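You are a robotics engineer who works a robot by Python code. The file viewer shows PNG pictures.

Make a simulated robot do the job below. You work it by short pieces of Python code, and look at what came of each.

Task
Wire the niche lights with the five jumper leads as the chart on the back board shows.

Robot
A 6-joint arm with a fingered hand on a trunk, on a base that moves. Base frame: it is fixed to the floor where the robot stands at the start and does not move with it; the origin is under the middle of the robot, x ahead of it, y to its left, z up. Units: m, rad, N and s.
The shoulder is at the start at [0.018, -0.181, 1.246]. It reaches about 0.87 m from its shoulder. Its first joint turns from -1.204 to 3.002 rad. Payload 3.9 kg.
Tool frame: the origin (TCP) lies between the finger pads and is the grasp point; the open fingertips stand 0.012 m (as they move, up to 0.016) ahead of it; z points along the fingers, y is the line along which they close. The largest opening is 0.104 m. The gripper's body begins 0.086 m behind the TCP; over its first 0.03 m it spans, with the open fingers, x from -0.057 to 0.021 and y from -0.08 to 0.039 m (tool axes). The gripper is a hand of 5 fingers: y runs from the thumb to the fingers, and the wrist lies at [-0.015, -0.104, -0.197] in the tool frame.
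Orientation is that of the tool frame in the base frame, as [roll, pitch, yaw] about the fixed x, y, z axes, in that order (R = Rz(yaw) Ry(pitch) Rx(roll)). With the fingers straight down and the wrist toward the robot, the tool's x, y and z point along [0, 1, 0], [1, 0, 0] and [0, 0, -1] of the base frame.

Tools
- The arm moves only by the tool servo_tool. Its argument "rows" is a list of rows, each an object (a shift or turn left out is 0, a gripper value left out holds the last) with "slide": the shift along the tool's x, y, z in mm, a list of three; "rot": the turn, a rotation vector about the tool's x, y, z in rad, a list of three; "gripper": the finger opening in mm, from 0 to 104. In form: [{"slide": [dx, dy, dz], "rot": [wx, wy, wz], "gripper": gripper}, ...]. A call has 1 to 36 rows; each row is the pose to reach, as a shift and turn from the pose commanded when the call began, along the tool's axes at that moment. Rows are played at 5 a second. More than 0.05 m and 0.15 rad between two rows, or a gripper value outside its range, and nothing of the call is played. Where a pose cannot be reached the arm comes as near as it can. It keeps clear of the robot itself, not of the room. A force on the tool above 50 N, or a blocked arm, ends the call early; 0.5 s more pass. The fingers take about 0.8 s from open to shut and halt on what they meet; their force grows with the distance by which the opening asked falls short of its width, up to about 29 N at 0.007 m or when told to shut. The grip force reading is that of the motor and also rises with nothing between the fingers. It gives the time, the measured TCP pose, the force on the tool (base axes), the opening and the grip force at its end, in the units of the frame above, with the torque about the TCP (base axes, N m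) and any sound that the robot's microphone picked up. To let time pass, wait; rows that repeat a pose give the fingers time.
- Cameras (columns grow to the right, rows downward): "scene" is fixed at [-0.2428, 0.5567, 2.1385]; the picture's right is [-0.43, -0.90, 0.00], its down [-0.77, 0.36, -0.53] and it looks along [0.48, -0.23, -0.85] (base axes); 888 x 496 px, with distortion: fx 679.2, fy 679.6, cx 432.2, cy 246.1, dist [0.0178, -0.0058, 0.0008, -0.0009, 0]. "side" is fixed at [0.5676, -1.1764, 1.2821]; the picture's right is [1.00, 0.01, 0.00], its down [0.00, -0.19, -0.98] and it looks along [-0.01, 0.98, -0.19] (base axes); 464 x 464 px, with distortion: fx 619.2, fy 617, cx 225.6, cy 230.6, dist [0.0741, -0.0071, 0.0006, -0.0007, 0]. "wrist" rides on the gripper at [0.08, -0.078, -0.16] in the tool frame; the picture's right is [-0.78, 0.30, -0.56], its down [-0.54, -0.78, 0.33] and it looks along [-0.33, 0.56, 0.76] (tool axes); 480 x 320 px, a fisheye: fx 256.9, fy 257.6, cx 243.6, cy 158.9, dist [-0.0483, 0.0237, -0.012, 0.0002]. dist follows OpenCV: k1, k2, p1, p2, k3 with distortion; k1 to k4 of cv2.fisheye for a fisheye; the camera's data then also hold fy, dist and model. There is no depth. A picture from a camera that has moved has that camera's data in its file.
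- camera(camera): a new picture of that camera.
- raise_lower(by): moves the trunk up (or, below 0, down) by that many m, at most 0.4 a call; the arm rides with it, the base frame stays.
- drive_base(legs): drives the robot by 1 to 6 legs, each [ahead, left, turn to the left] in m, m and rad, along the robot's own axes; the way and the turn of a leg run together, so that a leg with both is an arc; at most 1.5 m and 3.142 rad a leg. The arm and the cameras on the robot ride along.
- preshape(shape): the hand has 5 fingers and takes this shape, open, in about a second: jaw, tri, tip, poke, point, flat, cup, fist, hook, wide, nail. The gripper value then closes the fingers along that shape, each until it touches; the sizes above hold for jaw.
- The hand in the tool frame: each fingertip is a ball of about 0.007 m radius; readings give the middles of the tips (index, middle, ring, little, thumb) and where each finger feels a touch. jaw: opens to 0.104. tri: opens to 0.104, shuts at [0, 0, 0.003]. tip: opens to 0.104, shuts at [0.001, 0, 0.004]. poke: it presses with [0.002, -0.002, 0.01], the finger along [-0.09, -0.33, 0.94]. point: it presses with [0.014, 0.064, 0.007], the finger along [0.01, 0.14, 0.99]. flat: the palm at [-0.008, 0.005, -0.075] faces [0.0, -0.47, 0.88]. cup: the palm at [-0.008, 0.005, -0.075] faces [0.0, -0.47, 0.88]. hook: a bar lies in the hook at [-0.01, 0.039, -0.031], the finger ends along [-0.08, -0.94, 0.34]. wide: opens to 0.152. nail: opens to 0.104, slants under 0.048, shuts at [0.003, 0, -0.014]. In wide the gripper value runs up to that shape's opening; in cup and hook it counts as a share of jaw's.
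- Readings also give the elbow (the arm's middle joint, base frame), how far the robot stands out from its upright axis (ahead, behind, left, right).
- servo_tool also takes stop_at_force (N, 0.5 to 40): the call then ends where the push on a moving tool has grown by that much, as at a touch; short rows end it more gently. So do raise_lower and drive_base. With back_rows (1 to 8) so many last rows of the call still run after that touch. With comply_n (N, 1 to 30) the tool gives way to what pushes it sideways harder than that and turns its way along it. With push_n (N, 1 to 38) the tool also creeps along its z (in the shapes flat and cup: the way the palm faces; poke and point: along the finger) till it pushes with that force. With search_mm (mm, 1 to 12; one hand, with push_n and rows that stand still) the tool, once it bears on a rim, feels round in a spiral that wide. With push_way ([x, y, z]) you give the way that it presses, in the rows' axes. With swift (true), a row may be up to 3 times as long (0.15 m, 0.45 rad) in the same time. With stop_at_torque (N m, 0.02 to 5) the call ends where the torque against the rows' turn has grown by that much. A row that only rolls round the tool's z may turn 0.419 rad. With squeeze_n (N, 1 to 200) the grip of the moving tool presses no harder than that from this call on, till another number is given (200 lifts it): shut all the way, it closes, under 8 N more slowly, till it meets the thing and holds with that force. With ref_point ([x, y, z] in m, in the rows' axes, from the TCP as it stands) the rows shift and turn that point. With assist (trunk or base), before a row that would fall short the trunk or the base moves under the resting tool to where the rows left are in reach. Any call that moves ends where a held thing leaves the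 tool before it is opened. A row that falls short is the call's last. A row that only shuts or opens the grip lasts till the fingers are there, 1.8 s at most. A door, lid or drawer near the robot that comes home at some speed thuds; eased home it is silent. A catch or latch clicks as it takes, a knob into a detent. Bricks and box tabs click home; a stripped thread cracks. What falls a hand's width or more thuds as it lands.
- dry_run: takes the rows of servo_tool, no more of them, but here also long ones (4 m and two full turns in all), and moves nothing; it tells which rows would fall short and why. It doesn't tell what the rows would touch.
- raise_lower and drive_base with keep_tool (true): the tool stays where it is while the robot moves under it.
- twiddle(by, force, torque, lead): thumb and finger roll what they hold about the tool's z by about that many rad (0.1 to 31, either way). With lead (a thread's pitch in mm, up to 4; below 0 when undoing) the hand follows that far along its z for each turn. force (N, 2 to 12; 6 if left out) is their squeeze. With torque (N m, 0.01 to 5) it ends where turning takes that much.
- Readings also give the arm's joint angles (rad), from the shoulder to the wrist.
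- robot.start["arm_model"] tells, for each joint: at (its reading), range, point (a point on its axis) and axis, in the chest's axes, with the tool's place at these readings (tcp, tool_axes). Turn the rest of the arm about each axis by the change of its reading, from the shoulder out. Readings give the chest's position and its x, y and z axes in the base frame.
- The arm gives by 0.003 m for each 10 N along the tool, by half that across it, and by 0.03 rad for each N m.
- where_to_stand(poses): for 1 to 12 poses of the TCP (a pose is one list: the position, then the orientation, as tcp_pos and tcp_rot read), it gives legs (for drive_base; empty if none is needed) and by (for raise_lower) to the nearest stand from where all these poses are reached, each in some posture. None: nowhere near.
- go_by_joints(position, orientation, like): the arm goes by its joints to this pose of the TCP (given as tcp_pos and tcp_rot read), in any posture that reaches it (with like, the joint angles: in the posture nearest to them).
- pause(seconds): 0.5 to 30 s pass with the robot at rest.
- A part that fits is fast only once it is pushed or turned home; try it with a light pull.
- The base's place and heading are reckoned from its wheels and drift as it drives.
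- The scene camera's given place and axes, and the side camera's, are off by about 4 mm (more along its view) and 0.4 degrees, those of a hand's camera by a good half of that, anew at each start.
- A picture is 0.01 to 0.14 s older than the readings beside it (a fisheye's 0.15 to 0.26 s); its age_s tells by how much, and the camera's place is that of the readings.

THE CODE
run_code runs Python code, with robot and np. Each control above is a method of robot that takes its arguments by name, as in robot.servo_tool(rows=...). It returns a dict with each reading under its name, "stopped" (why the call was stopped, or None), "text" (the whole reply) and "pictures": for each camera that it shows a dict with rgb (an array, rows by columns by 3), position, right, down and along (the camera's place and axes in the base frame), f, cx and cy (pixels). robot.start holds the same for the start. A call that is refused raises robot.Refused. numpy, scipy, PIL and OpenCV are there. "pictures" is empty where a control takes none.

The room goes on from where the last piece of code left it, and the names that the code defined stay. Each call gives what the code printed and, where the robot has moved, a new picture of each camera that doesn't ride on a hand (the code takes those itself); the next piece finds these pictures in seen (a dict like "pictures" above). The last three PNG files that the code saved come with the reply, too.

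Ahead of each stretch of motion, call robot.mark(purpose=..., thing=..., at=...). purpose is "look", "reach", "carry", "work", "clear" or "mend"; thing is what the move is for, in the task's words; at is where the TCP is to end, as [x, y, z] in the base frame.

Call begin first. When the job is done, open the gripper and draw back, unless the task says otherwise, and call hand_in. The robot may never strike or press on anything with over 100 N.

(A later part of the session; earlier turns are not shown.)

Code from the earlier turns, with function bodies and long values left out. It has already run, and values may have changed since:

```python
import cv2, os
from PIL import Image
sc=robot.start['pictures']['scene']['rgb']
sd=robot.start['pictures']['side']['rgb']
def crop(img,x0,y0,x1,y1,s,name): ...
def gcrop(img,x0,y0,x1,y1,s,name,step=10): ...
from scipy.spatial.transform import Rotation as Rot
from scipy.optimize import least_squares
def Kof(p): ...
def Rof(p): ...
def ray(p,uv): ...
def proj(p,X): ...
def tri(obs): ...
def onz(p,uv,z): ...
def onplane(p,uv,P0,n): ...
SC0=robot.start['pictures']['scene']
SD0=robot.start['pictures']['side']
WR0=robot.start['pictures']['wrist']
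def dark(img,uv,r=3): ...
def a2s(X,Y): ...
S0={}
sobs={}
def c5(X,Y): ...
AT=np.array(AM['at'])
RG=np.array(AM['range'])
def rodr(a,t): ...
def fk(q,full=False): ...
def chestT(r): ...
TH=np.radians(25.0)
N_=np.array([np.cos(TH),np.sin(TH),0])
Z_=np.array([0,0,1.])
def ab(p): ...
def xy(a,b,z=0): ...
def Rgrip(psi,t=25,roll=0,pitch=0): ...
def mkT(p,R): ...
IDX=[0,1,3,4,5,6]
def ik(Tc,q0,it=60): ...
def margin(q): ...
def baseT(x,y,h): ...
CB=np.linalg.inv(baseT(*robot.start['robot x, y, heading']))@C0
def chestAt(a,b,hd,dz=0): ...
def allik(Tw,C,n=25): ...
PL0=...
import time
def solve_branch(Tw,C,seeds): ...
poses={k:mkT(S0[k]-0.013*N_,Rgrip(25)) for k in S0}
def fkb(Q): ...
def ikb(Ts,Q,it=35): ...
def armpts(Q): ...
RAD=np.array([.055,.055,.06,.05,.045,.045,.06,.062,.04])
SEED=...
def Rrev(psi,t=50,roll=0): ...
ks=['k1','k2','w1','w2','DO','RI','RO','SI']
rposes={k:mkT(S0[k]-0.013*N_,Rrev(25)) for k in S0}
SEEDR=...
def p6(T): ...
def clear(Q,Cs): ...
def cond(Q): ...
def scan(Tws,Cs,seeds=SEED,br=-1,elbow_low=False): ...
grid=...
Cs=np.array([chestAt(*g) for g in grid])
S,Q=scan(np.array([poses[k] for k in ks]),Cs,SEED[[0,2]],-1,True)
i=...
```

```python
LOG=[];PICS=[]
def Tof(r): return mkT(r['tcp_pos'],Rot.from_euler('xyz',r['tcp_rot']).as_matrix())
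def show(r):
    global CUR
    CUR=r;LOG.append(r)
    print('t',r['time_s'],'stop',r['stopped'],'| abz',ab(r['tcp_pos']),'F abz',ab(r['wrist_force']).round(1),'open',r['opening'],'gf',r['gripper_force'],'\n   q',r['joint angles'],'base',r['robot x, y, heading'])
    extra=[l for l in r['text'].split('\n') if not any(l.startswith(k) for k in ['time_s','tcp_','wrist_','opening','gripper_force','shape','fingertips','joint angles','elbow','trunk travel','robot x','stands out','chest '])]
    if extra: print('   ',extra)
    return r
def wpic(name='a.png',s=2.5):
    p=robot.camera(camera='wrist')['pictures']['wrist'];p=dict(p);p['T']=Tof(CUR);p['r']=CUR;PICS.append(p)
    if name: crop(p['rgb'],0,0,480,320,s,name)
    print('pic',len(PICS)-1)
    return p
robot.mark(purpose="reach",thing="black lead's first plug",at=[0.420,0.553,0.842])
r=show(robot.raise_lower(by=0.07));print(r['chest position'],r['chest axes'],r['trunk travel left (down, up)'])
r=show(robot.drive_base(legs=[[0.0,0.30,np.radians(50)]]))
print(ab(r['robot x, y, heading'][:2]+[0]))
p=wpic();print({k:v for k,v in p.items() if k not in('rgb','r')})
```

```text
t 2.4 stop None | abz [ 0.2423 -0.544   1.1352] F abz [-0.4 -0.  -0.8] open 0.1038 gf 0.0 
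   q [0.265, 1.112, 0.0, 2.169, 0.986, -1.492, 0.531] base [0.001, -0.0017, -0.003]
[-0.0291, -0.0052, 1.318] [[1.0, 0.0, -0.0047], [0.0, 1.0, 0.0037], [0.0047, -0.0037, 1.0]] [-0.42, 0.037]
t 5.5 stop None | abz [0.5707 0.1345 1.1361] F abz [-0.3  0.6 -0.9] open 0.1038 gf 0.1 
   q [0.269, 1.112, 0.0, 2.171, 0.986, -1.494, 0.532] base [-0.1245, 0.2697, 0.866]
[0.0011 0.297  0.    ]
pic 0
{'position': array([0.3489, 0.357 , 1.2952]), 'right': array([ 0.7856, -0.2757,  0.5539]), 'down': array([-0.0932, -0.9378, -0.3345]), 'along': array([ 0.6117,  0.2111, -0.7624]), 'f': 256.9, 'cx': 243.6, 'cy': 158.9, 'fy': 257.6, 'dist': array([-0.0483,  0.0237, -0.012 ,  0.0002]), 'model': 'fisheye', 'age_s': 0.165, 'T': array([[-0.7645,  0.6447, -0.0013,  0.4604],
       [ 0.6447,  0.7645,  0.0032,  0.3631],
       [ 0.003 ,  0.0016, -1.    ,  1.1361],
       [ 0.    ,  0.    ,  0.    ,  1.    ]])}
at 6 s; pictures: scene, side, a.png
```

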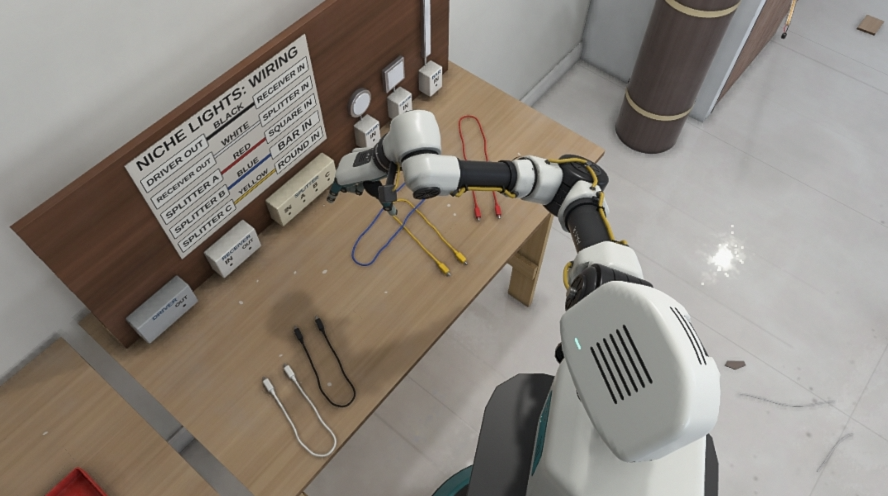

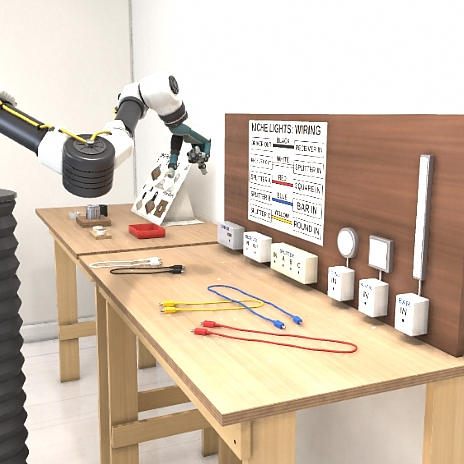

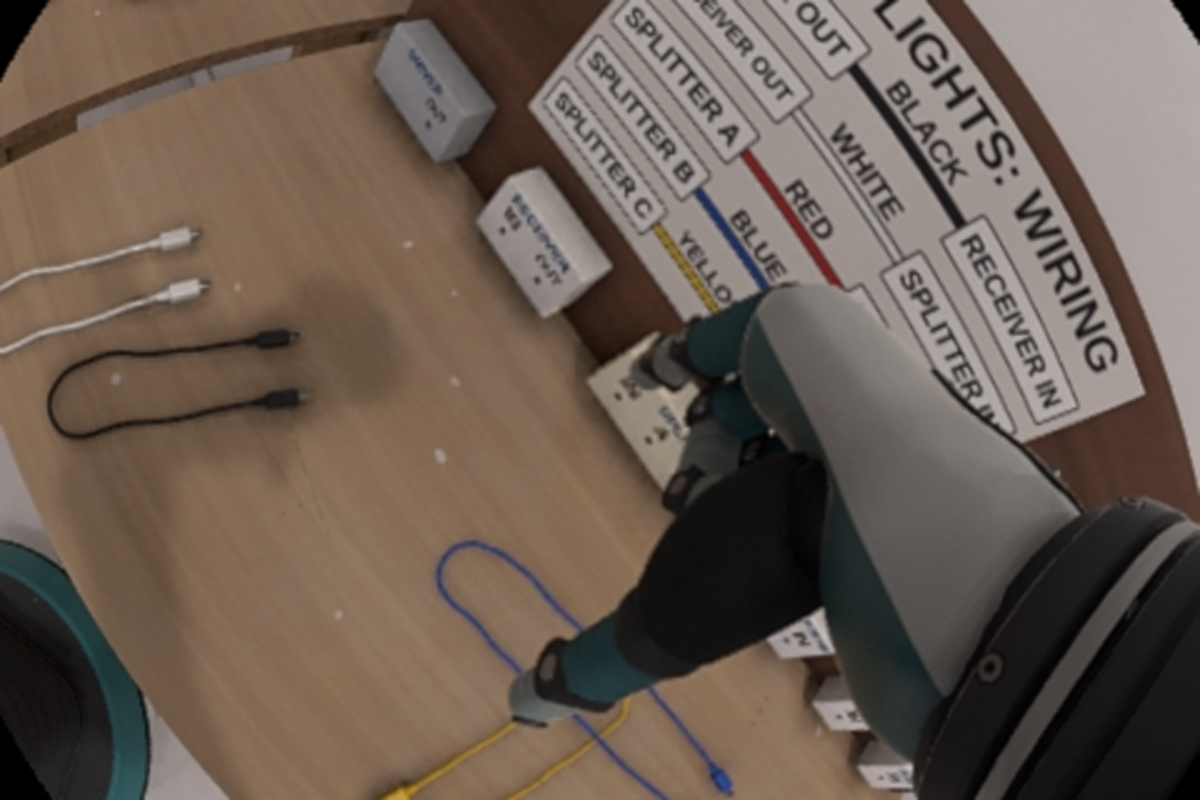

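```python
CB2=np.linalg.inv(baseT(*CUR['robot x, y, heading']))@chestT(CUR);print(CB2)
def chestAt2(a,b,hd):
    p=xy(a,b);return baseT(p[0],p[1],TH+np.radians(hd))@CB2
grid=[(a,b,hd) for a in (0.06,0.08,0.10,0.12) for b in np.arange(0.56,0.85,0.02) for hd in (15,20,25,30,35,40)]
Cs=np.array([chestAt2(*g) for g in grid])
S,Q=scan(np.array([poses[k] for k in ks]),Cs,SEED[[0,2]],-1,True)
for nm,ix in (('all',range(8)),('noSI',range(7)),('now1',[0,1,3,4,5,6,7]),('black',[0,1,4,5])):
    print(nm)
    for i in np.argsort(-S[:,ix].min(1))[:5]: print('  ',np.round(grid[i],2),S[i].round(2))
    i=np.argmax(S[:,ix].min(1));print(Q[i][ix].round(2))
p=PICS[0]
def w2p(X,Y,s=2.5): return np.array([(X+.5)/s-.5,(Y+.5)/s-.5])
for k,uv in dict(DO=(429,125),RI=(502,231),RO=(539,284),SI=(618,397),A=(649,440)).items():
    u=dark(p['rgb'],w2p(*uv),2);print(k,u,proj(p,S0[k]),ab(tri([(p,u),(SC0,sobs[k][0]),(SD0,sobs[k][1])])[0]))
gcrop(p['rgb'],50,80,140,175,10,'a.png')
```

```text
[[ 1.     -0.0023  0.005  -0.0282]
 [ 0.0023  1.     -0.0031 -0.0025]
 [-0.005   0.0031  1.      1.3168]
 [ 0.      0.      0.      1.    ]]
all
   [ 0.12  0.68 30.  ] [0.24 0.15 0.19 0.23 0.48 0.73 0.72 0.25]
   [ 0.08  0.62 35.  ] [0.18 0.18 0.13 0.17 0.52 0.72 0.64 0.22]
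   [ 0.06  0.58 40.  ] [0.13 0.11 0.13 0.11 0.58 0.67 0.61 0.29]
   [ 0.12  0.66 30.  ] [0.21 0.2  0.1  0.21 0.44 0.7  0.76 0.4 ]
   [ 0.1   0.62 35.  ] [0.15 0.13 0.1  0.16 0.48 0.66 0.74 0.46]
[[-0.26  0.62  0.    1.69 -0.07 -1.77  2.71]
 [-0.43  0.78  0.    1.74  0.1  -1.7   2.85]
 [-0.2   0.25  0.    1.79 -0.5  -1.78  2.45]
 [-0.32  0.39  0.    1.85 -0.34 -1.78  2.55]
 [ 0.41  0.4   0.    1.08 -0.39 -1.42  2.14]
 [ 0.28  0.65  0.    1.06 -0.13 -1.27  2.12]
 [ 0.25  0.74  0.    0.98 -0.04 -1.17  2.09]
 [ 0.45  0.84  0.    0.48  0.03 -0.8   1.89]]
noSI
   [ 0.12  0.74 25.  ] [ 0.36  0.27  0.3   0.32  0.52  0.69  0.51 -9.  ]
   [ 0.08  0.7  30.  ] [ 0.31  0.25  0.25  0.27  0.59  0.53  0.33 -9.  ]
   [ 0.12  0.76 25.  ] [ 0.36  0.24  0.31  0.35  0.56  0.63  0.41 -9.  ]
   [ 0.1   0.72 25.  ] [ 0.34  0.35  0.24  0.31  0.51  0.58  0.36 -9.  ]
   [ 0.08  0.68 30.  ] [ 0.28  0.27  0.23  0.25  0.55  0.58  0.42 -9.  ]
[[-0.22  0.67  0.    1.59 -0.05 -1.65  2.62]
 [-0.36  0.81  0.    1.62  0.1  -1.58  2.73]
 [-0.21  0.34  0.    1.77 -0.41 -1.71  2.42]
 [-0.33  0.5   0.    1.81 -0.25 -1.69  2.53]
 [ 0.46  0.41  0.    0.99 -0.38 -1.31  2.07]
 [ 0.42  0.63  0.    0.86 -0.17 -1.12  2.  ]
 [ 0.48  0.69  0.    0.69 -0.12 -0.98  1.94]]
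now1
   [ 0.1   0.64 30.  ] [0.21 0.24 0.02 0.21 0.42 0.7  0.7  0.27]
   [ 0.12  0.66 30.  ] [0.21 0.2  0.1  0.21 0.44 0.7  0.76 0.4 ]
   [ 0.12  0.64 30.  ] [ 0.19  0.22 -0.03  0.2   0.39  0.67  0.76  0.49]
   [ 0.08  0.62 35.  ] [0.18 0.18 0.13 0.17 0.52 0.72 0.64 0.22]
   [ 0.08  0.6  35.  ] [0.16 0.18 0.04 0.16 0.49 0.7  0.68 0.35]
[[-0.11  0.49  0.    1.61 -0.21 -1.8   2.61]
 [-0.25  0.63  0.    1.67 -0.05 -1.77  2.72]
 [-0.18  0.27  0.    1.77 -0.47 -1.79  2.47]
 [ 0.54  0.32  0.    0.92 -0.48 -1.38  2.16]
 [ 0.41  0.56  0.    0.96 -0.25 -1.27  2.1 ]
 [ 0.39  0.65  0.    0.89 -0.16 -1.18  2.07]
 [ 0.53  0.78  0.    0.47 -0.07 -0.85  1.93]]
black
   [ 0.12  0.78 20.  ] [ 0.44  0.43  0.35  0.4   0.52  0.46 -9.   -9.  ]
   [ 0.12  0.76 20.  ] [ 0.41  0.44  0.26  0.38  0.47  0.54  0.22 -9.  ]
   [ 0.12  0.74 20.  ] [ 0.38  0.42  0.17  0.36  0.41  0.61  0.38 -9.  ]
   [ 0.1   0.72 20.  ] [ 0.38  0.41  0.1   0.28  0.42  0.45  0.07 -9.  ]
   [ 0.12  0.76 15.  ] [ 0.44  0.48  0.12  0.31  0.37  0.39 -9.   -9.  ]
[[-0.11  0.64  0.    1.48 -0.1  -1.56  2.49]
 [-0.22  0.76  0.    1.49  0.03 -1.5   2.57]
 [ 0.56  0.38  0.    0.85 -0.42 -1.2   2.01]
 [ 0.62  0.57  0.    0.59 -0.27 -0.96  1.92]]
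DO [170.8305  49.4492] [170.026   52.5805] [0.8276 0.4385 0.8787]
RI [200.5552  91.8619] [199.744   94.2181] [0.8267 0.311  0.8784]
RO [214.4307 111.7763] [213.7751 113.8566] [0.8268 0.2569 0.8777]
SI [246.7383 158.1375] [245.8648 158.8351] [0.8258 0.1365 0.8778]
A [258.9507 175.752 ] [258.1913 176.0185] [0.8261 0.0902 0.8771]
at 6 s; pictures: a.png
```

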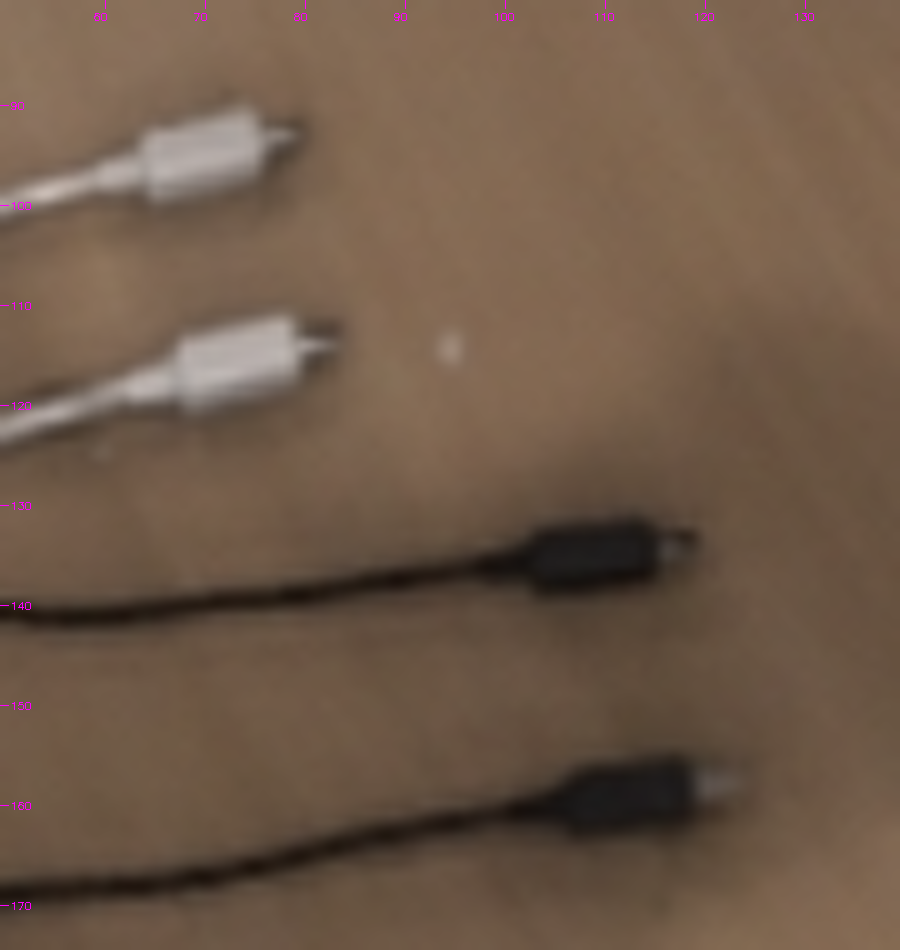

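```python
def leg_to(a,b,hd):
    x,y,h=CUR['robot x, y, heading'];D=xy(a,b)[:2]-[x,y];th=TH+np.radians(hd)-h
    c,s=np.cos(h+th/2),np.sin(h+th/2);v=np.array([c*D[0]+s*D[1],-s*D[0]+c*D[1]])
    if abs(th)>1e-6: v*=(th/2)/np.sin(th/2)
    return [float(v[0]),float(v[1]),float(th)]
lg=leg_to(0.12,0.68,29);print(lg)
r=show(robot.drive_base(legs=[lg]));print(ab(r['robot x, y, heading'][:2]+[0]))
p=wpic()
```

```text
[0.27886685881146783, 0.28825522459883507, 0.07647779607693794]
t 8.5 stop None | abz [0.7015 0.5662 1.1355] F abz [ 0.8 -0.5  0.6] open 0.1038 gf 0.0 
   q [0.272, 1.107, 0.0, 2.171, 0.984, -1.501, 0.531] base [-0.1798, 0.6774, 0.933]
[0.1233 0.6899 0.    ]
pic 1
at 8 s; pictures: scene, side, a.png
```

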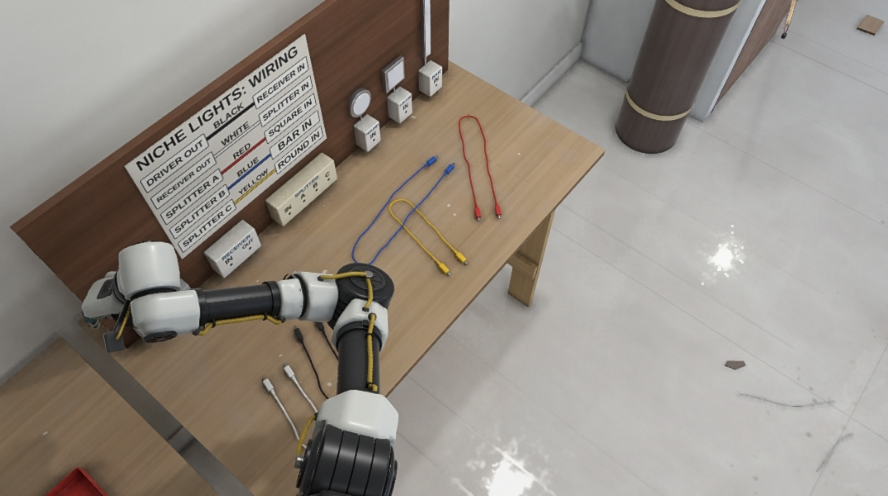

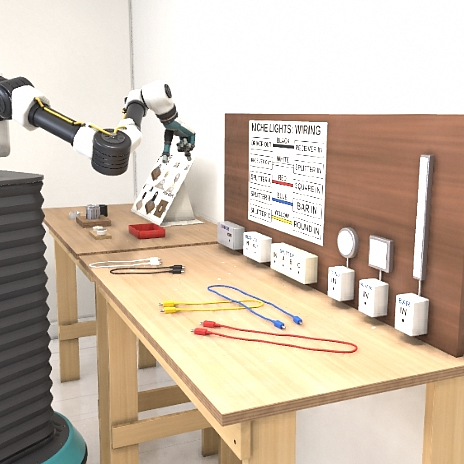

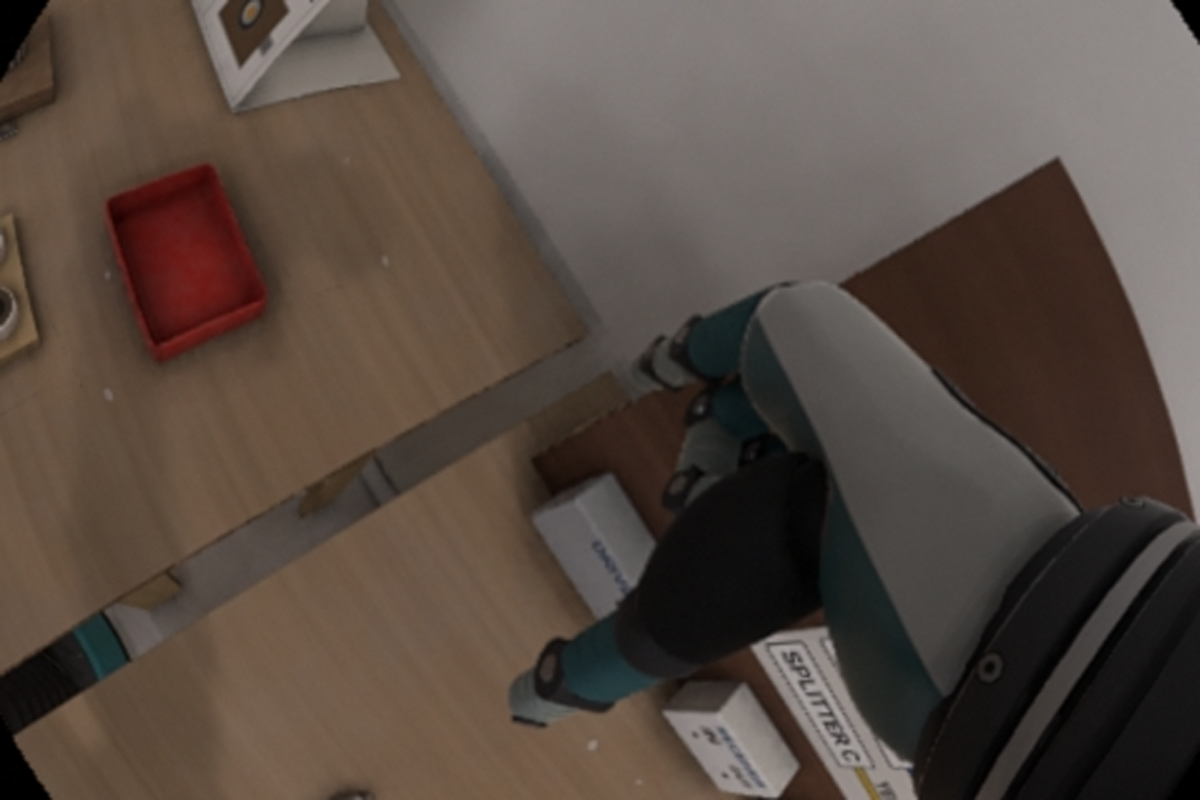

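```python
from scipy.interpolate import CubicSpline, PchipInterpolator
from scipy.spatial.transform import Slerp, RotationSpline
GT=np.array([0.0005,0,0.0037])   # pinch centre in the tool frame
def TG(g,R): return mkT(np.array(g)-R@GT,R)
def Gof(T): return T[:3,3]+T[:3,:3]@GT
def rel(Tb,T):
    D=np.linalg.inv(Tb)@T
    return {'slide':[float(x) for x in D[:3,3]*1000],'rot':[float(x) for x in Rot.from_matrix(D[:3,:3]).as_rotvec()]}
def resample(Ts,vmax=0.04,wmax=0.13,nmin=2,ease=True):
    P=np.array([T[:3,3] for T in Ts]);Rs=Rot.from_matrix([T[:3,:3] for T in Ts])
    ds=np.maximum(np.linalg.norm(np.diff(P,axis=0),axis=1)/vmax,(Rs[:-1].inv()*Rs[1:]).magnitude()/wmax)+1e-9
    s=np.r_[0,np.cumsum(ds)];L=s[-1]
    n=max(nmin,int(np.ceil(L+(1.6 if ease else 0))))
    v=np.ones(n)
    if ease and n>=4: v[0]=0.55;v[-1]=0.35;v[-2]=0.75
    u=np.cumsum(v)/v.sum()*L;u[-1]=L*(1-1e-12)
    sl=Slerp(s,Rs)
    return [mkT([np.interp(x,s,P[:,k]) for k in range(3)],sl(x).as_matrix()) for x in u]
def mkrows(Ts,g=None,Tb=None):
    Tb=Tof(CUR) if Tb is None else Tb
    rows=[rel(Tb,T) for T in Ts]
    if g is not None:
        g0,g1=g
        for i,r_ in enumerate(rows): r_['gripper']=float(g0+(g1-g0)*min(1,(i+1)/max(1,len(rows)*0.7)))
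    return rows
def follow(Ts,q0=None,C=None):
    C=chestT(CUR) if C is None else C
    q=np.array(CUR['joint angles'] if q0 is None else q0,float);Qs=[];es=[]
    for T in Ts:
        q,e=ik(np.linalg.inv(C)@T,q);Qs.append(q);es.append(e)
    Qs=np.array(Qs);c1,c2=clear(Qs,np.tile(C,(len(Qs),1,1)))
    print('follow: err',round(max(es),4),'margin',round(min(margin(q) for q in Qs),2),'cond',cond(Qs).min().round(3),'self',c1.min().round(3),'room',c2.min().round(3),'maxstep',np.abs(np.diff(np.vstack([CUR['joint angles'] if q0 is None else q0,Qs]),axis=0)).max().round(2),'q_end',Qs[-1].round(2))
    return Qs
def jpath(Tgoal,qseed,n=60):
    C=chestT(CUR);q0=np.array(CUR['joint angles']);q1,e=ik(np.linalg.inv(C)@Tgoal,qseed);assert e<1e-3
    Ts=[C@fk(q0+(q1-q0)*f) for f in np.linspace(0,1,n)]
    E=Tof(CUR)@np.linalg.inv(Ts[0]);dp=Tof(CUR)[:3,3]-Ts[0][:3,3];dr=Rot.from_matrix(E[:3,:3]).as_rotvec()
    return [mkT(T[:3,3]+dp*(1-f),Rot.from_rotvec(dr*(1-f)).as_matrix()@T[:3,:3]) for T,f in zip(Ts,np.linspace(0,1,n))]
p=PICS[1]
for k,uv in dict(RI=(695,735),RO=(726,777)).items():
    u=dark(p['rgb'],w2p(*uv),2);print(k,u,proj(p,S0[k]),ab(onz(p,u,0.877)),ab(S0[k]))
p=PICS[0]
for uv,tp in (((108.8,135.2),(119,133.5)),((112.5,159.2),(123.5,157.3))):
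    X=onz(p,uv,0.842);T=onz(p,tp,0.842);print(X,np.degrees(np.arctan2(*(T-X)[[1,0]])))
Tpre=TG([0.420,0.553,0.842+0.085],Rgrip(2))
path=resample(jpath(Tpre,[-0.26,0.62,0,1.69,-0.07,-1.77,2.71]))
print(len(path));print(ab([T[:3,3] for T in path]))
Qs=follow(path)
rows=mkrows(path,(104,36))
print(robot.dry_run(rows=rows)['text'])
```

```text
RI [277.6072 293.493 ] [276.6757 295.9299] [0.8311 0.3116 0.877 ] [0.8256 0.3095 0.8772]
RO [289.5308 309.6769] [288.6729 311.3808] [0.8301 0.2567 0.877 ] [0.8258 0.2554 0.8768]
[0.4169 0.5593 0.842 ] 5.403572629949803
[0.4186 0.5111 0.842 ] 3.9742836784319824
22
[[0.7008 0.5626 1.1279]
 [0.6994 0.556  1.1143]
 [0.698  0.549  1.1008]
 [0.6964 0.5417 1.0875]
 [0.6948 0.5339 1.0744]
 [0.6929 0.5256 1.0615]
 [0.6909 0.5167 1.0489]
 [0.6887 0.5072 1.0365]
 [0.6862 0.497  1.0244]
 [0.6834 0.4861 1.0126]
 [0.6801 0.4745 1.0013]
 [0.6764 0.4622 0.9905]
 [0.6722 0.4491 0.9803]
 [0.6674 0.4354 0.9707]
 [0.662  0.421  0.9619]
 [0.6558 0.4061 0.954 ]
 [0.649  0.3906 0.947 ]
 [0.6413 0.3748 0.9411]
 [0.6329 0.3586 0.9363]
 [0.6236 0.3424 0.9327]
 [0.6161 0.3302 0.9308]
 [0.6125 0.3245 0.9301]]
follow: err 0.0 margin 0.06 cond 0.023 self 0.146 room 0.17 maxstep 0.12 q_end [-0.38  0.93  0.    1.99  0.26 -1.95  2.87]
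every row is in reach
fingertips at the last pose, as now bent (base frame): [[0.421, 0.496, 0.931], [0.389, 0.557, 0.971], [0.371, 0.559, 0.971], [0.357, 0.56, 0.973], [0.416, 0.614, 0.93]]
at 8 s; pictures: scene, side
```

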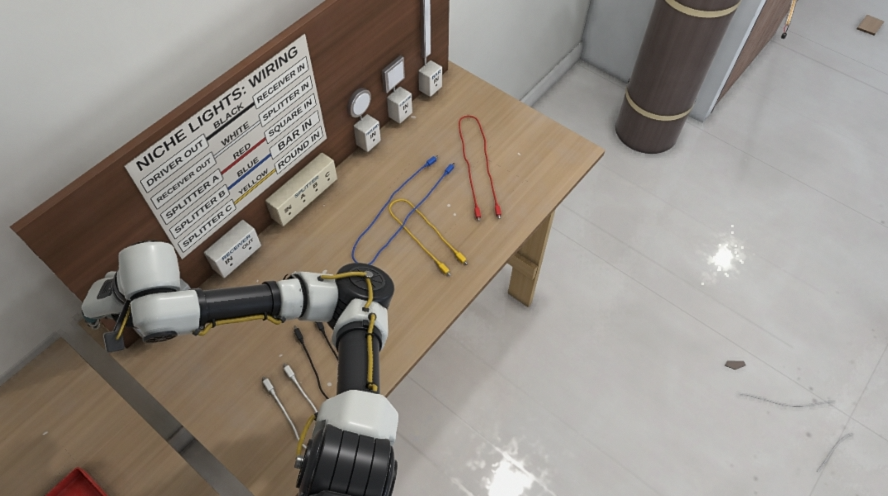

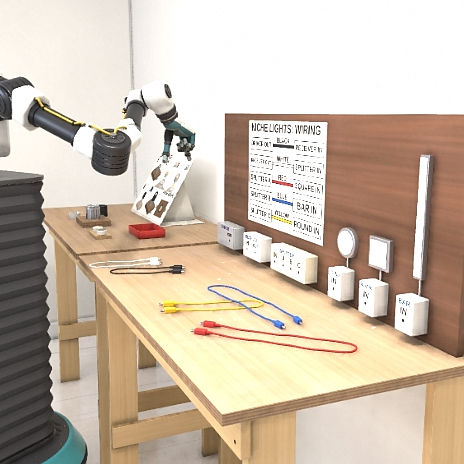

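```python
def run(Ts,g=None,**kw):
    rows=mkrows(Ts,g)
    r=robot.servo_tool(rows=rows,**kw);show(r)
    E=np.linalg.inv(Ts[-1])@Tof(r)
    print('   end err mm',ab(Tof(r)[:3,3]-Ts[-1][:3,3]).round(4)*1000,'deg',np.degrees(Rot.from_matrix(E[:3,:3]).as_rotvec()).round(2))
    return r
Tpre=TG([0.419,0.556,0.842+0.055],Rgrip(4))
path=resample(jpath(Tpre,[-0.26,0.62,0,1.69,-0.07,-1.77,2.71]))
Qs=follow(path)
r=run(path,(104,36));print(r['fingertips'],r['chest position'])
p=wpic()
gcrop(p['rgb'],170,130,290,250,9,'b.png')
```

```text
follow: err 0.0 margin 0.12 cond 0.024 self 0.122 room 0.141 maxstep 0.11 q_end [-0.34  0.79  0.    1.9   0.09 -1.88  2.75]
t 14.2 stop None | abz [0.6118 0.3297 0.9022] F abz [-0.2  0.2  0.9] open 0.0332 gf 0.0 
   q [-0.321, 0.773, 0.0, 1.913, 0.073, -1.911, 2.738] base [-0.1798, 0.6773, 0.933]
    ["joints allow a turn about the tool's z of: [0.175, -1.222]"]
   end err mm [-1.1  2.2  2.1] deg [-0.05  0.04  0.3 ]
[[0.0004, 0.0252, 0.0048], [-0.0092, -0.0035, -0.0464], [-0.0246, -0.0078, -0.0551], [-0.0367, -0.0081, -0.0619], [0.0, -0.0268, 0.0023]] [-0.1963, 0.6505, 1.3168]
pic 2
at 14 s; pictures: scene, side, a.png, b.png
```

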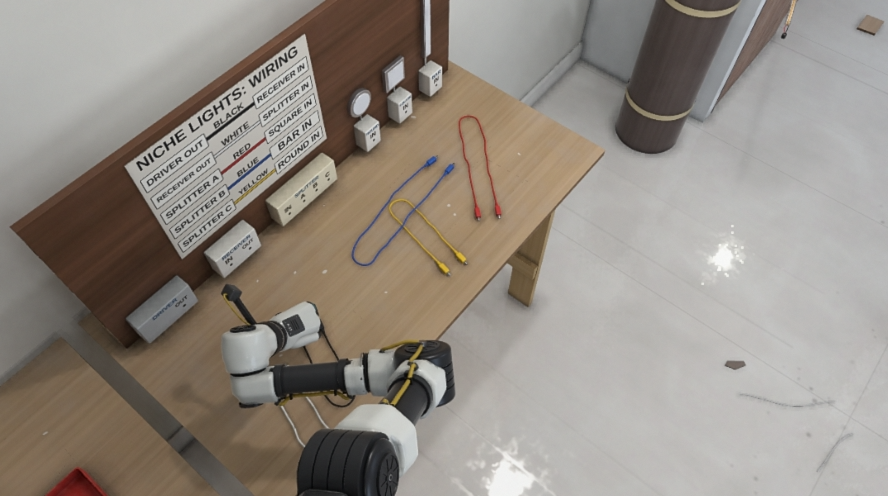

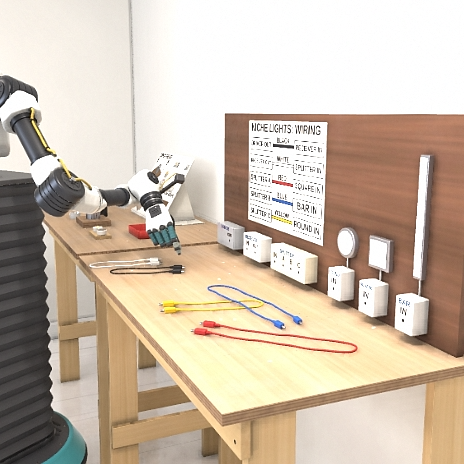

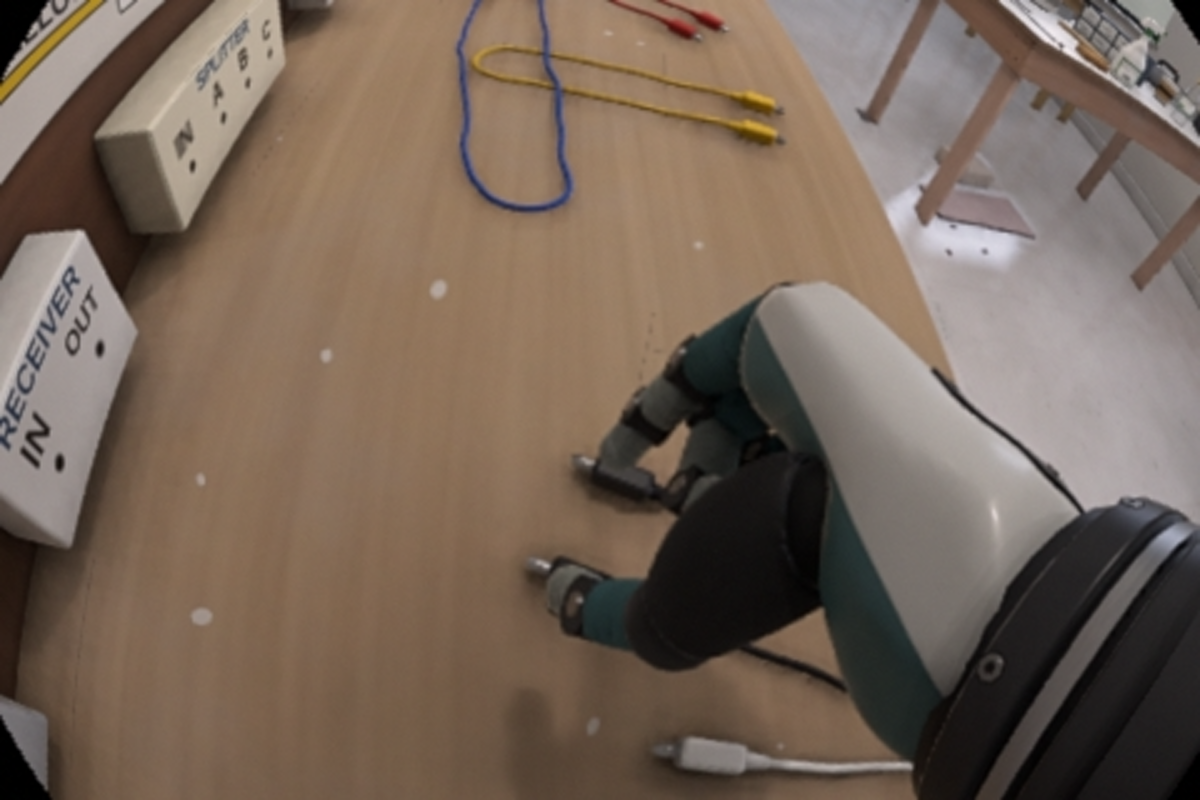

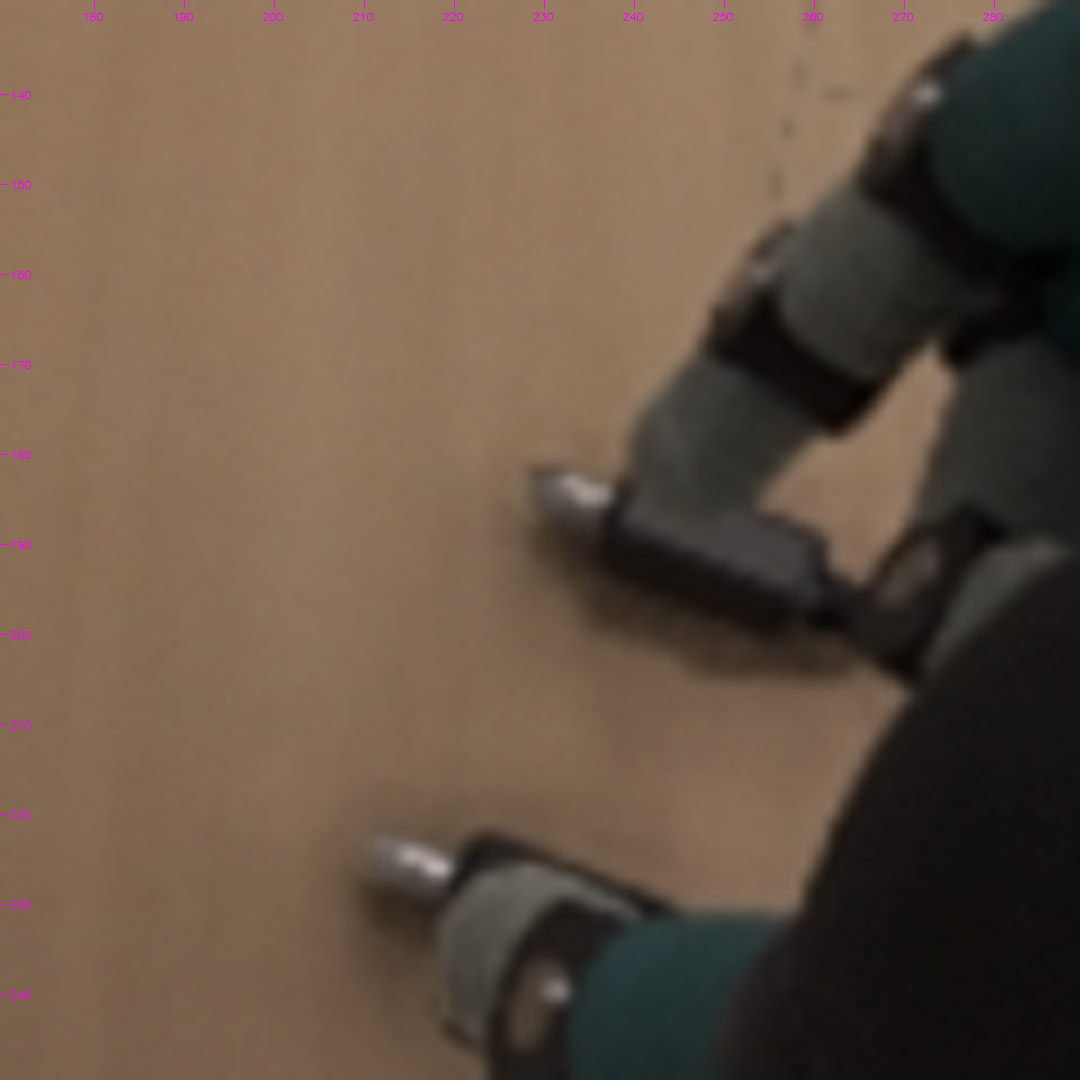

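```python
def bright(img,uv,r=3): return dark(255-img,uv,r)
WR0=dict(WR0);WR0['T']=Tof(robot.start)
STAND={0:1,1:2,2:2}   # picture index -> stand
OBS=[]  # (camera key, point name, uv, sigma)
def add(cam,name,uv,sig=0.3): OBS.append((cam,name,np.array(uv,float),sig))
for k in sobs: add('scene',k,sobs[k][0],0.2);add('side',k,sobs[k][1],0.3)
for k,uv in dict(s1=(324.5,271.5),s2=(295,272.5),s3=(257.5,281),s4=(240.7,302.5),s5=(280.7,355.3),s6=(385.7,292),s8=(448.7,205),s9=(454.7,214.5),s11=(329,384),s12=(413,117),s13=(519,154)).items(): add('scene',k,bright(sc,uv,3),0.2)
for k,uv in dict(s1=(219,278.5),s2=(229,273),s3=(234.3,266),s4=(223,262),s9=c5(355,296),s8=c5(423,296),s12=c5(1116,338)).items(): add('side',k,bright(sd,uv,3),0.4)
def addw(i,spots={},socks={},s=2.5,r=3):
    im=PICS[i]['rgb']
    for k,uv in spots.items(): add(i,k,bright(im,w2p(*uv,s),r+1))
    for k,uv in socks.items(): add(i,k,dark(im,w2p(*uv,s),r))
addw(0,dict(s1=(440,456),s2=(455,381),s3=(454,293),s4=(407,244),s5=(237,287),s6=(338,615),s11=(115,379)),dict(DO=(429,125),RI=(502,231),RO=(539,284),SI=(618,397),A=(649,440)),r=2)
addw(1,dict(s4=(592,745),s3=(638,782)),dict(RI=(695,735),RO=(726,777)),r=2)
addw(2,dict(s1=(438,289),s2=(326,355),s3=(201,479),s4=(201,616),s5=(593,726),s6=(698,245),s8=(608,33),s9=(640,43)),dict(RI=(60,462),RO=(100,349),SI=(193,166),A=(223,118),B=(248,83),C=(269,53)),r=4)
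add('w0','s13',bright(WR0['rgb'],w2p(225,145),3))
def camT(p): return mkT(p['position'],Rof(p))
def withT(p,T):
    q=dict(p);q['position']=T[:3,3];q['right'],q['down'],q['along']=T[:3,:3].T;return q
def se3(v): return mkT(v[:3],Rot.from_rotvec(v[3:]).as_matrix())
for p in PICS+[WR0]:
    D=np.linalg.inv(p['T'])@camT(p);print(D[:3,3],Rot.from_matrix(D[:3,:3]).as_rotvec())
CAL={'w':np.zeros(6),'scene':np.zeros(6),'side':np.zeros(6)};DR={};PTS={}
def driftT(s):
    if s==0 or s not in DR: return np.eye(4)
    return baseT(*DR[s])
def camof(c,cal,dr,pn=None):
    if c=='scene': return withT(SC0,camT(SC0)@se3(cal['scene']))
    if c=='side': return withT(SD0,camT(SD0)@se3(cal['side']))
    if c=='w0': return withT(WR0,camT(WR0)@se3(cal['w']))
    p=PICS[c];T=baseT(*dr[STAND[c]])@camT(p)@se3(cal['w'])
    if pn is not None: T=T@se3(pn)
    return withT(p,T)
def BA(verbose=True):
    names=sorted({o[1] for o in OBS if sum(1 for u in OBS if u[1]==o[1])>=2})
    obs=[o for o in OBS if o[1] in names]
    cams=list(dict.fromkeys(o[0] for o in obs));wc=[c for c in cams if isinstance(c,int)]
    stands=sorted({STAND[c] for c in wc})
    for s in stands: DR.setdefault(s,DR[s-1].copy() if s-1 in DR else np.zeros(3))
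    for n in names:
        if n not in PTS: PTS[n]=tri([(camof(o[0],CAL,DR),o[2]) for o in obs if o[1]==n])[0]
    x0=np.r_[CAL['w'],CAL['scene'],CAL['side'],np.ravel([DR[s] for s in stands]),np.zeros(6*len(wc)),np.ravel([PTS[n] for n in names])]
    by={c:[o for o in obs if o[0]==c] for c in cams}
    def un(x):
        cal={'w':x[:6],'scene':x[6:12],'side':x[12:18]};k=18
        dr={s:x[k+3*i:k+3*i+3] for i,s in enumerate(stands)};k+=3*len(stands)
        pn={c:x[k+6*i:k+6*i+6] for i,c in enumerate(wc)};k+=6*len(wc)
        return cal,dr,pn,dict(zip(names,x[k:].reshape(-1,3)))
    def f(x,det=False):
        cal,dr,pn,P=un(x);out=[]
        for c in cams:
            e=proj(camof(c,cal,dr,pn.get(c)),np.array([P[o[1]] for o in by[c]]))-np.array([o[2] for o in by[c]])
            if det: print(c,'rms',np.sqrt((e**2).mean()).round(2),[(o[1],x_.round(1)) for o,x_ in zip(by[c],e) if np.abs(x_).max()>0.7])
            out.append((e/np.array([o[3] for o in by[c]])[:,None]).ravel())
        out+=[cal['w']/np.r_[[.002]*3,[.004]*3],cal['scene']/np.r_[.004,.004,.008,[.007]*3],cal['side']/np.r_[.004,.004,.008,[.007]*3]]
        out+=[dr[s]/[.03,.03,.03] for s in stands]+[pn[c]/np.r_[[.0003]*3,[.0012]*3] for c in wc]
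        zs=np.array([P[n][2] for n in names if n[0]=='s']);out.append((zs-zs.mean())/0.0002)
        so=[n for n in names if n in S0];zz=np.array([P[n][2] for n in so]);out.append((zz-zz.mean())/0.0002)
        XY=np.array([P[n][:2] for n in so]);XY=XY-XY.mean(0);v=np.linalg.svd(XY)[2][1];v=v*np.sign(v[0]);out.append(XY@v/0.0002)
        return np.concatenate(out)
    s_=least_squares(f,x0,x_scale=1e-3,loss='soft_l1',f_scale=2.)
    cal,dr,pn,P=un(s_.x);CAL.update(cal);DR.update(dr);PTS.update(P)
    if verbose:
        f(s_.x,True);print({k:v.round(4) for k,v in cal.items()},dr)
    print('table z',np.mean([P[n][2] for n in names if n[0]=='s']).round(4),'socket z',np.mean([P[n][2] for n in names if n in S0]).round(4))
    return s_
def loc(X,s): return (np.linalg.inv(driftT(s))@np.r_[X,1])[:3]
t0=time.time();s_=BA();print(time.time()-t0)
for k in S0: print(k,ab(PTS[k]),ab(loc(PTS[k],2)))
```

```text
[ 0.0818 -0.0763 -0.159 ] [-0.6726  0.67    2.5076]
[ 0.0797 -0.0769 -0.1595] [-0.6742  0.6715  2.5078]
[ 0.081  -0.0775 -0.1581] [-0.6741  0.6713  2.5058]
[ 0.0797 -0.0777 -0.1595] [-0.6732  0.6734  2.5051]
scene rms 0.06 []
side rms 0.15 []
0 rms 0.08 []
1 rms 0.05 []
2 rms 0.05 []
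w0 rms 0.01 []
{'w': array([-0.0016,  0.0012, -0.0004, -0.0004, -0.0012, -0.0007]), 'scene': array([ 0.0018, -0.0002, -0.0096, -0.0011,  0.0047,  0.0132]), 'side': array([ 0.0005, -0.0009,  0.0041,  0.0024, -0.0003, -0.0053])} {1: array([ 0.0061, -0.01  ,  0.0046]), 2: array([ 0.0073, -0.0169,  0.006 ])}
table z 0.8386 socket z 0.8836
5.9732139110565186
DO [0.8233 0.431  0.8836] [0.8265 0.4445 0.8836]
RI [0.8219 0.3035 0.8836] [0.8243 0.3169 0.8836]
RO [0.8213 0.2494 0.8836] [0.8234 0.2629 0.8836]
SI [0.82   0.1295 0.8836] [0.8214 0.143  0.8836]
A [0.8195 0.0837 0.8836] [0.8206 0.0972 0.8836]
B [0.819  0.0437 0.8836] [0.8199 0.0572 0.8836]
C [0.8186 0.0036 0.8836] [0.8192 0.0171 0.8836]
ROUND [ 0.8168 -0.1534  0.8835] [ 0.8165 -0.1398  0.8835]
SQUARE [ 0.8155 -0.2732  0.8835] [ 0.8145 -0.2596  0.8835]
BAR [ 0.8143 -0.3929  0.8836] [ 0.8126 -0.3794  0.8836]
at 14 s; pictures: none, as the robot has not moved
```

```python
def wcam(p):   # calibrated hand camera in the reckoned frame of its own stand
    return withT(p,camT(p)@se3(CAL['w']))
ZT=0.8386
def rect(cam,img,c,psi,z,half=(0.04,0.025),res=0.0001,grid=True):
    d=np.array([np.cos(np.radians(psi)),np.sin(np.radians(psi)),0]);l=np.array([-d[1],d[0],0])
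    us=np.arange(-half[0],half[0],res);vs=np.arange(half[1],-half[1],-res)
    U,V=np.meshgrid(us,vs);X=np.array([c[0],c[1],z])+U[...,None]*d+V[...,None]*l
    uv=proj(cam,X.reshape(-1,3)).reshape(*U.shape,2).astype(np.float32)
    o=cv2.remap(img,uv[...,0],uv[...,1],cv2.INTER_CUBIC)
    o=(255*(o/255.)**0.7).astype(np.uint8).copy()
    if grid:
        for u in np.arange(-int(half[0]*200)*5,half[0]*1000,5):
            for v in np.arange(-int(half[1]*200)*5,half[1]*1000,5):
                cv2.circle(o,(int((u/1000+half[0])/res),int((half[1]-v/1000)/res)),3 if u==0 and v==0 else 1,(0,255,0) if u==0 or v==0 else (255,0,255),-1)
    return o
p=PICS[2];cam=wcam(p)
Xw=onz(cam,w2p(712,756),ZT+0.007);Xk=onz(cam,(248.5,191.5),ZT+0.007);print(Xw,Xk)
a=gcrop(p['rgb'],255,285,315,318,16,None)
b=gcrop((255*(p['rgb']/255.)**0.6).astype(np.uint8),220,172,280,205,16,None)
Image.fromarray(np.vstack([a,b])).save('a.png')
Image.fromarray(np.vstack([rect(cam,p['rgb'],Xw,12,ZT+0.007),rect(cam,p['rgb'],Xk,4,ZT+0.007)])).save('b.png')
print(cam['position'])
```

```text
[0.3428 0.6087 0.8456] [0.4145 0.516  0.8456]
[0.4176 0.6366 1.0792]
at 14 s; pictures: a.png, b.png
```

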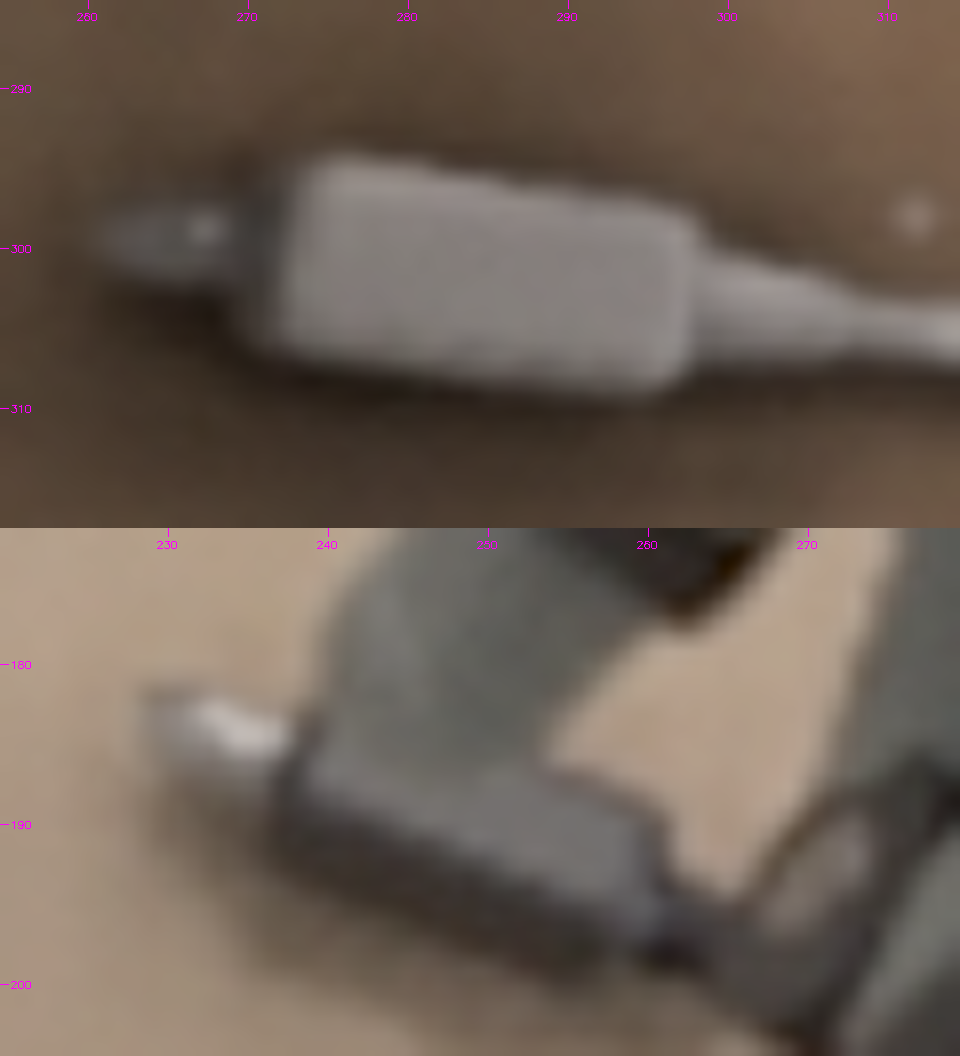

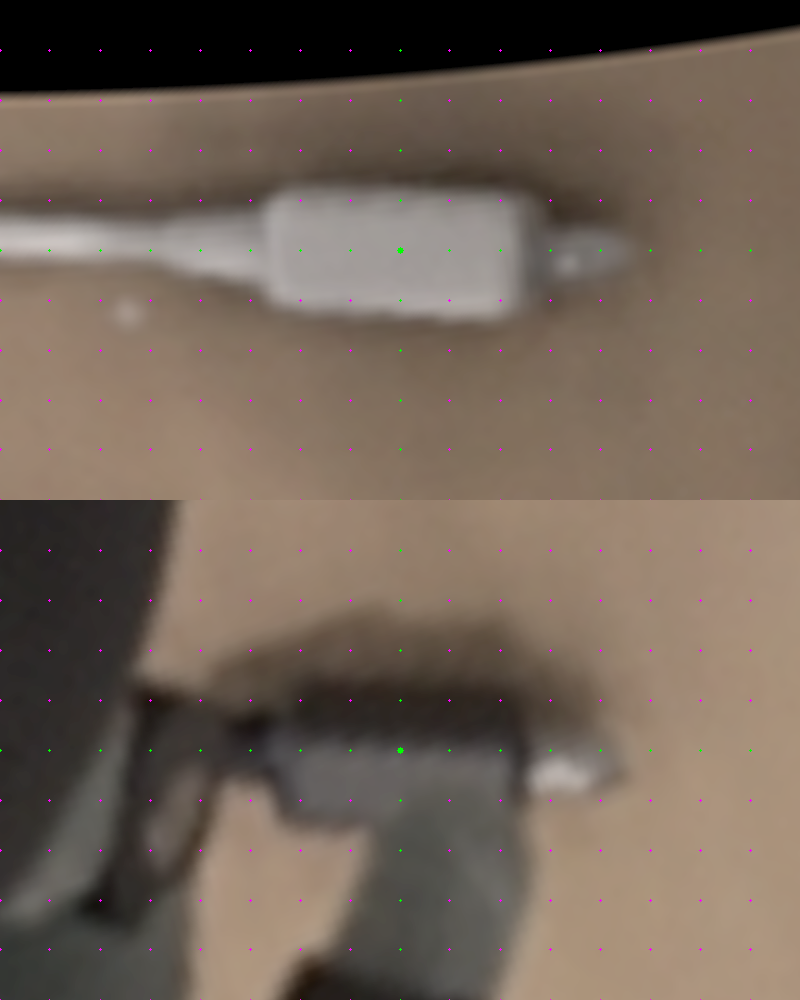

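```python
BL,BW,BH,TL=0.0255,0.012,0.012,0.010
def plugT(c,psi,pitch=0,roll=0): return mkT(c,Rot.from_euler('ZYX',[psi,-pitch,roll],degrees=True).as_matrix())
def plugparts():
    e=0.0018;sph=np.array([[np.cos(a)*np.cos(b),np.sin(a)*np.cos(b),np.sin(b)] for a in np.linspace(0,2*np.pi,12,endpoint=False) for b in np.linspace(-np.pi/2,np.pi/2,7)])*e
    body=np.array([np.array([sx*(BL/2-e),sy*(BW/2-e),sz*(BH/2-e)])+s for sx in(-1,1) for sy in(-1,1) for sz in(-1,1) for s in sph])
    ring=lambda x,r:[[x,r*np.cos(a),r*np.sin(a)] for a in np.linspace(0,2*np.pi,20,endpoint=False)]
    bar=np.array(ring(BL/2,.00275)+ring(BL/2+TL-.002,.00275)+ring(BL/2+TL,.0015))
    rel_=np.array(ring(-BL/2,.0037)+ring(-BL/2-.012,.0022))
    return body,bar,rel_
PARTS=plugparts()
def overlay(cam,img,Ts,box=None,s=14,gam=0.6,pts=[],half=(34,26),col=(0,255,0)):
    if box is None:
        c=proj(cam,Ts[0][:3,3]);box=(int(c[0]-half[0]),int(c[1]-half[1]),int(c[0]+half[0]),int(c[1]+half[1]))
    x0,y0,x1,y1=box;x0=max(x0,0);y0=max(y0,0)
    o=gcrop((255*(img/255.)**gam).astype(np.uint8),x0,y0,x1,y1,s,None)
    f=lambda uv:((np.array(uv)-[x0,y0]+.5)*s-.5)
    for T in Ts:
        for P in PARTS:
            uv=f(proj(cam,P@T[:3,:3].T+T[:3,3]))
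            h=cv2.convexHull((uv*16).astype(np.int32));cv2.polylines(o,[h],True,col,1,cv2.LINE_AA,4)
    for X in pts:
        u=f(proj(cam,X));cv2.drawMarker(o,(int(round(u[0])),int(round(u[1]))),(255,0,0),cv2.MARKER_CROSS,10,1)
    return o
def save(o,name): Image.fromarray(o).save(name)
def stack(os_,ax=0):
    m=max(o.shape[1-ax] for o in os_)
    return np.concatenate([np.pad(o,[(0,m-o.shape[0]) if ax==1 else (0,0),(0,m-o.shape[1]) if ax==0 else (0,0),(0,0)]) for o in os_],ax)
ZA=ZT+0.006
# the same plugs in the earlier overhead picture, carried into this stand's frame
c0=withT(PICS[0],np.linalg.inv(driftT(2))@camT(camof(0,CAL,DR)))
for uv,tp in (((108.8,135.2),(119,133.5)),((112.5,159.2),(123.5,157.3))):
    X=onz(c0,uv,ZA);T=onz(c0,tp,ZA);print(X,np.degrees(np.arctan2(*(T-X)[[1,0]])))
tip=onz(cam,(209.5,223.7),ZA);print(tip)
d=np.array([np.cos(np.radians(4)),np.sin(np.radians(4)),0]);Tk1=plugT(tip-d*(BL/2+TL),4);print(Tk1[:3,3])
Tk2=plugT([0.4145,0.5150,ZA],4)
tips=[Tof(CUR)[:3,:3]@np.array(f)+Tof(CUR)[:3,3] for f in CUR['fingertips']]
save(overlay(cam,p['rgb'],[Tk1,Tk2],(200,170,280,250),12,pts=[tips[0],tips[4]]),'a.png')
save(overlay(c0,PICS[0]['rgb'],[Tk1,Tk2],(85,122,135,172),18),'b.png')
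```

```text
[0.4136 0.5629 0.8446] 5.333962157857102
[0.4153 0.5152 0.8446] 3.9117159611813883
[0.4363 0.5641 0.8446]
[0.4136 0.5625 0.8446]
at 14 s; pictures: a.png, b.png
```

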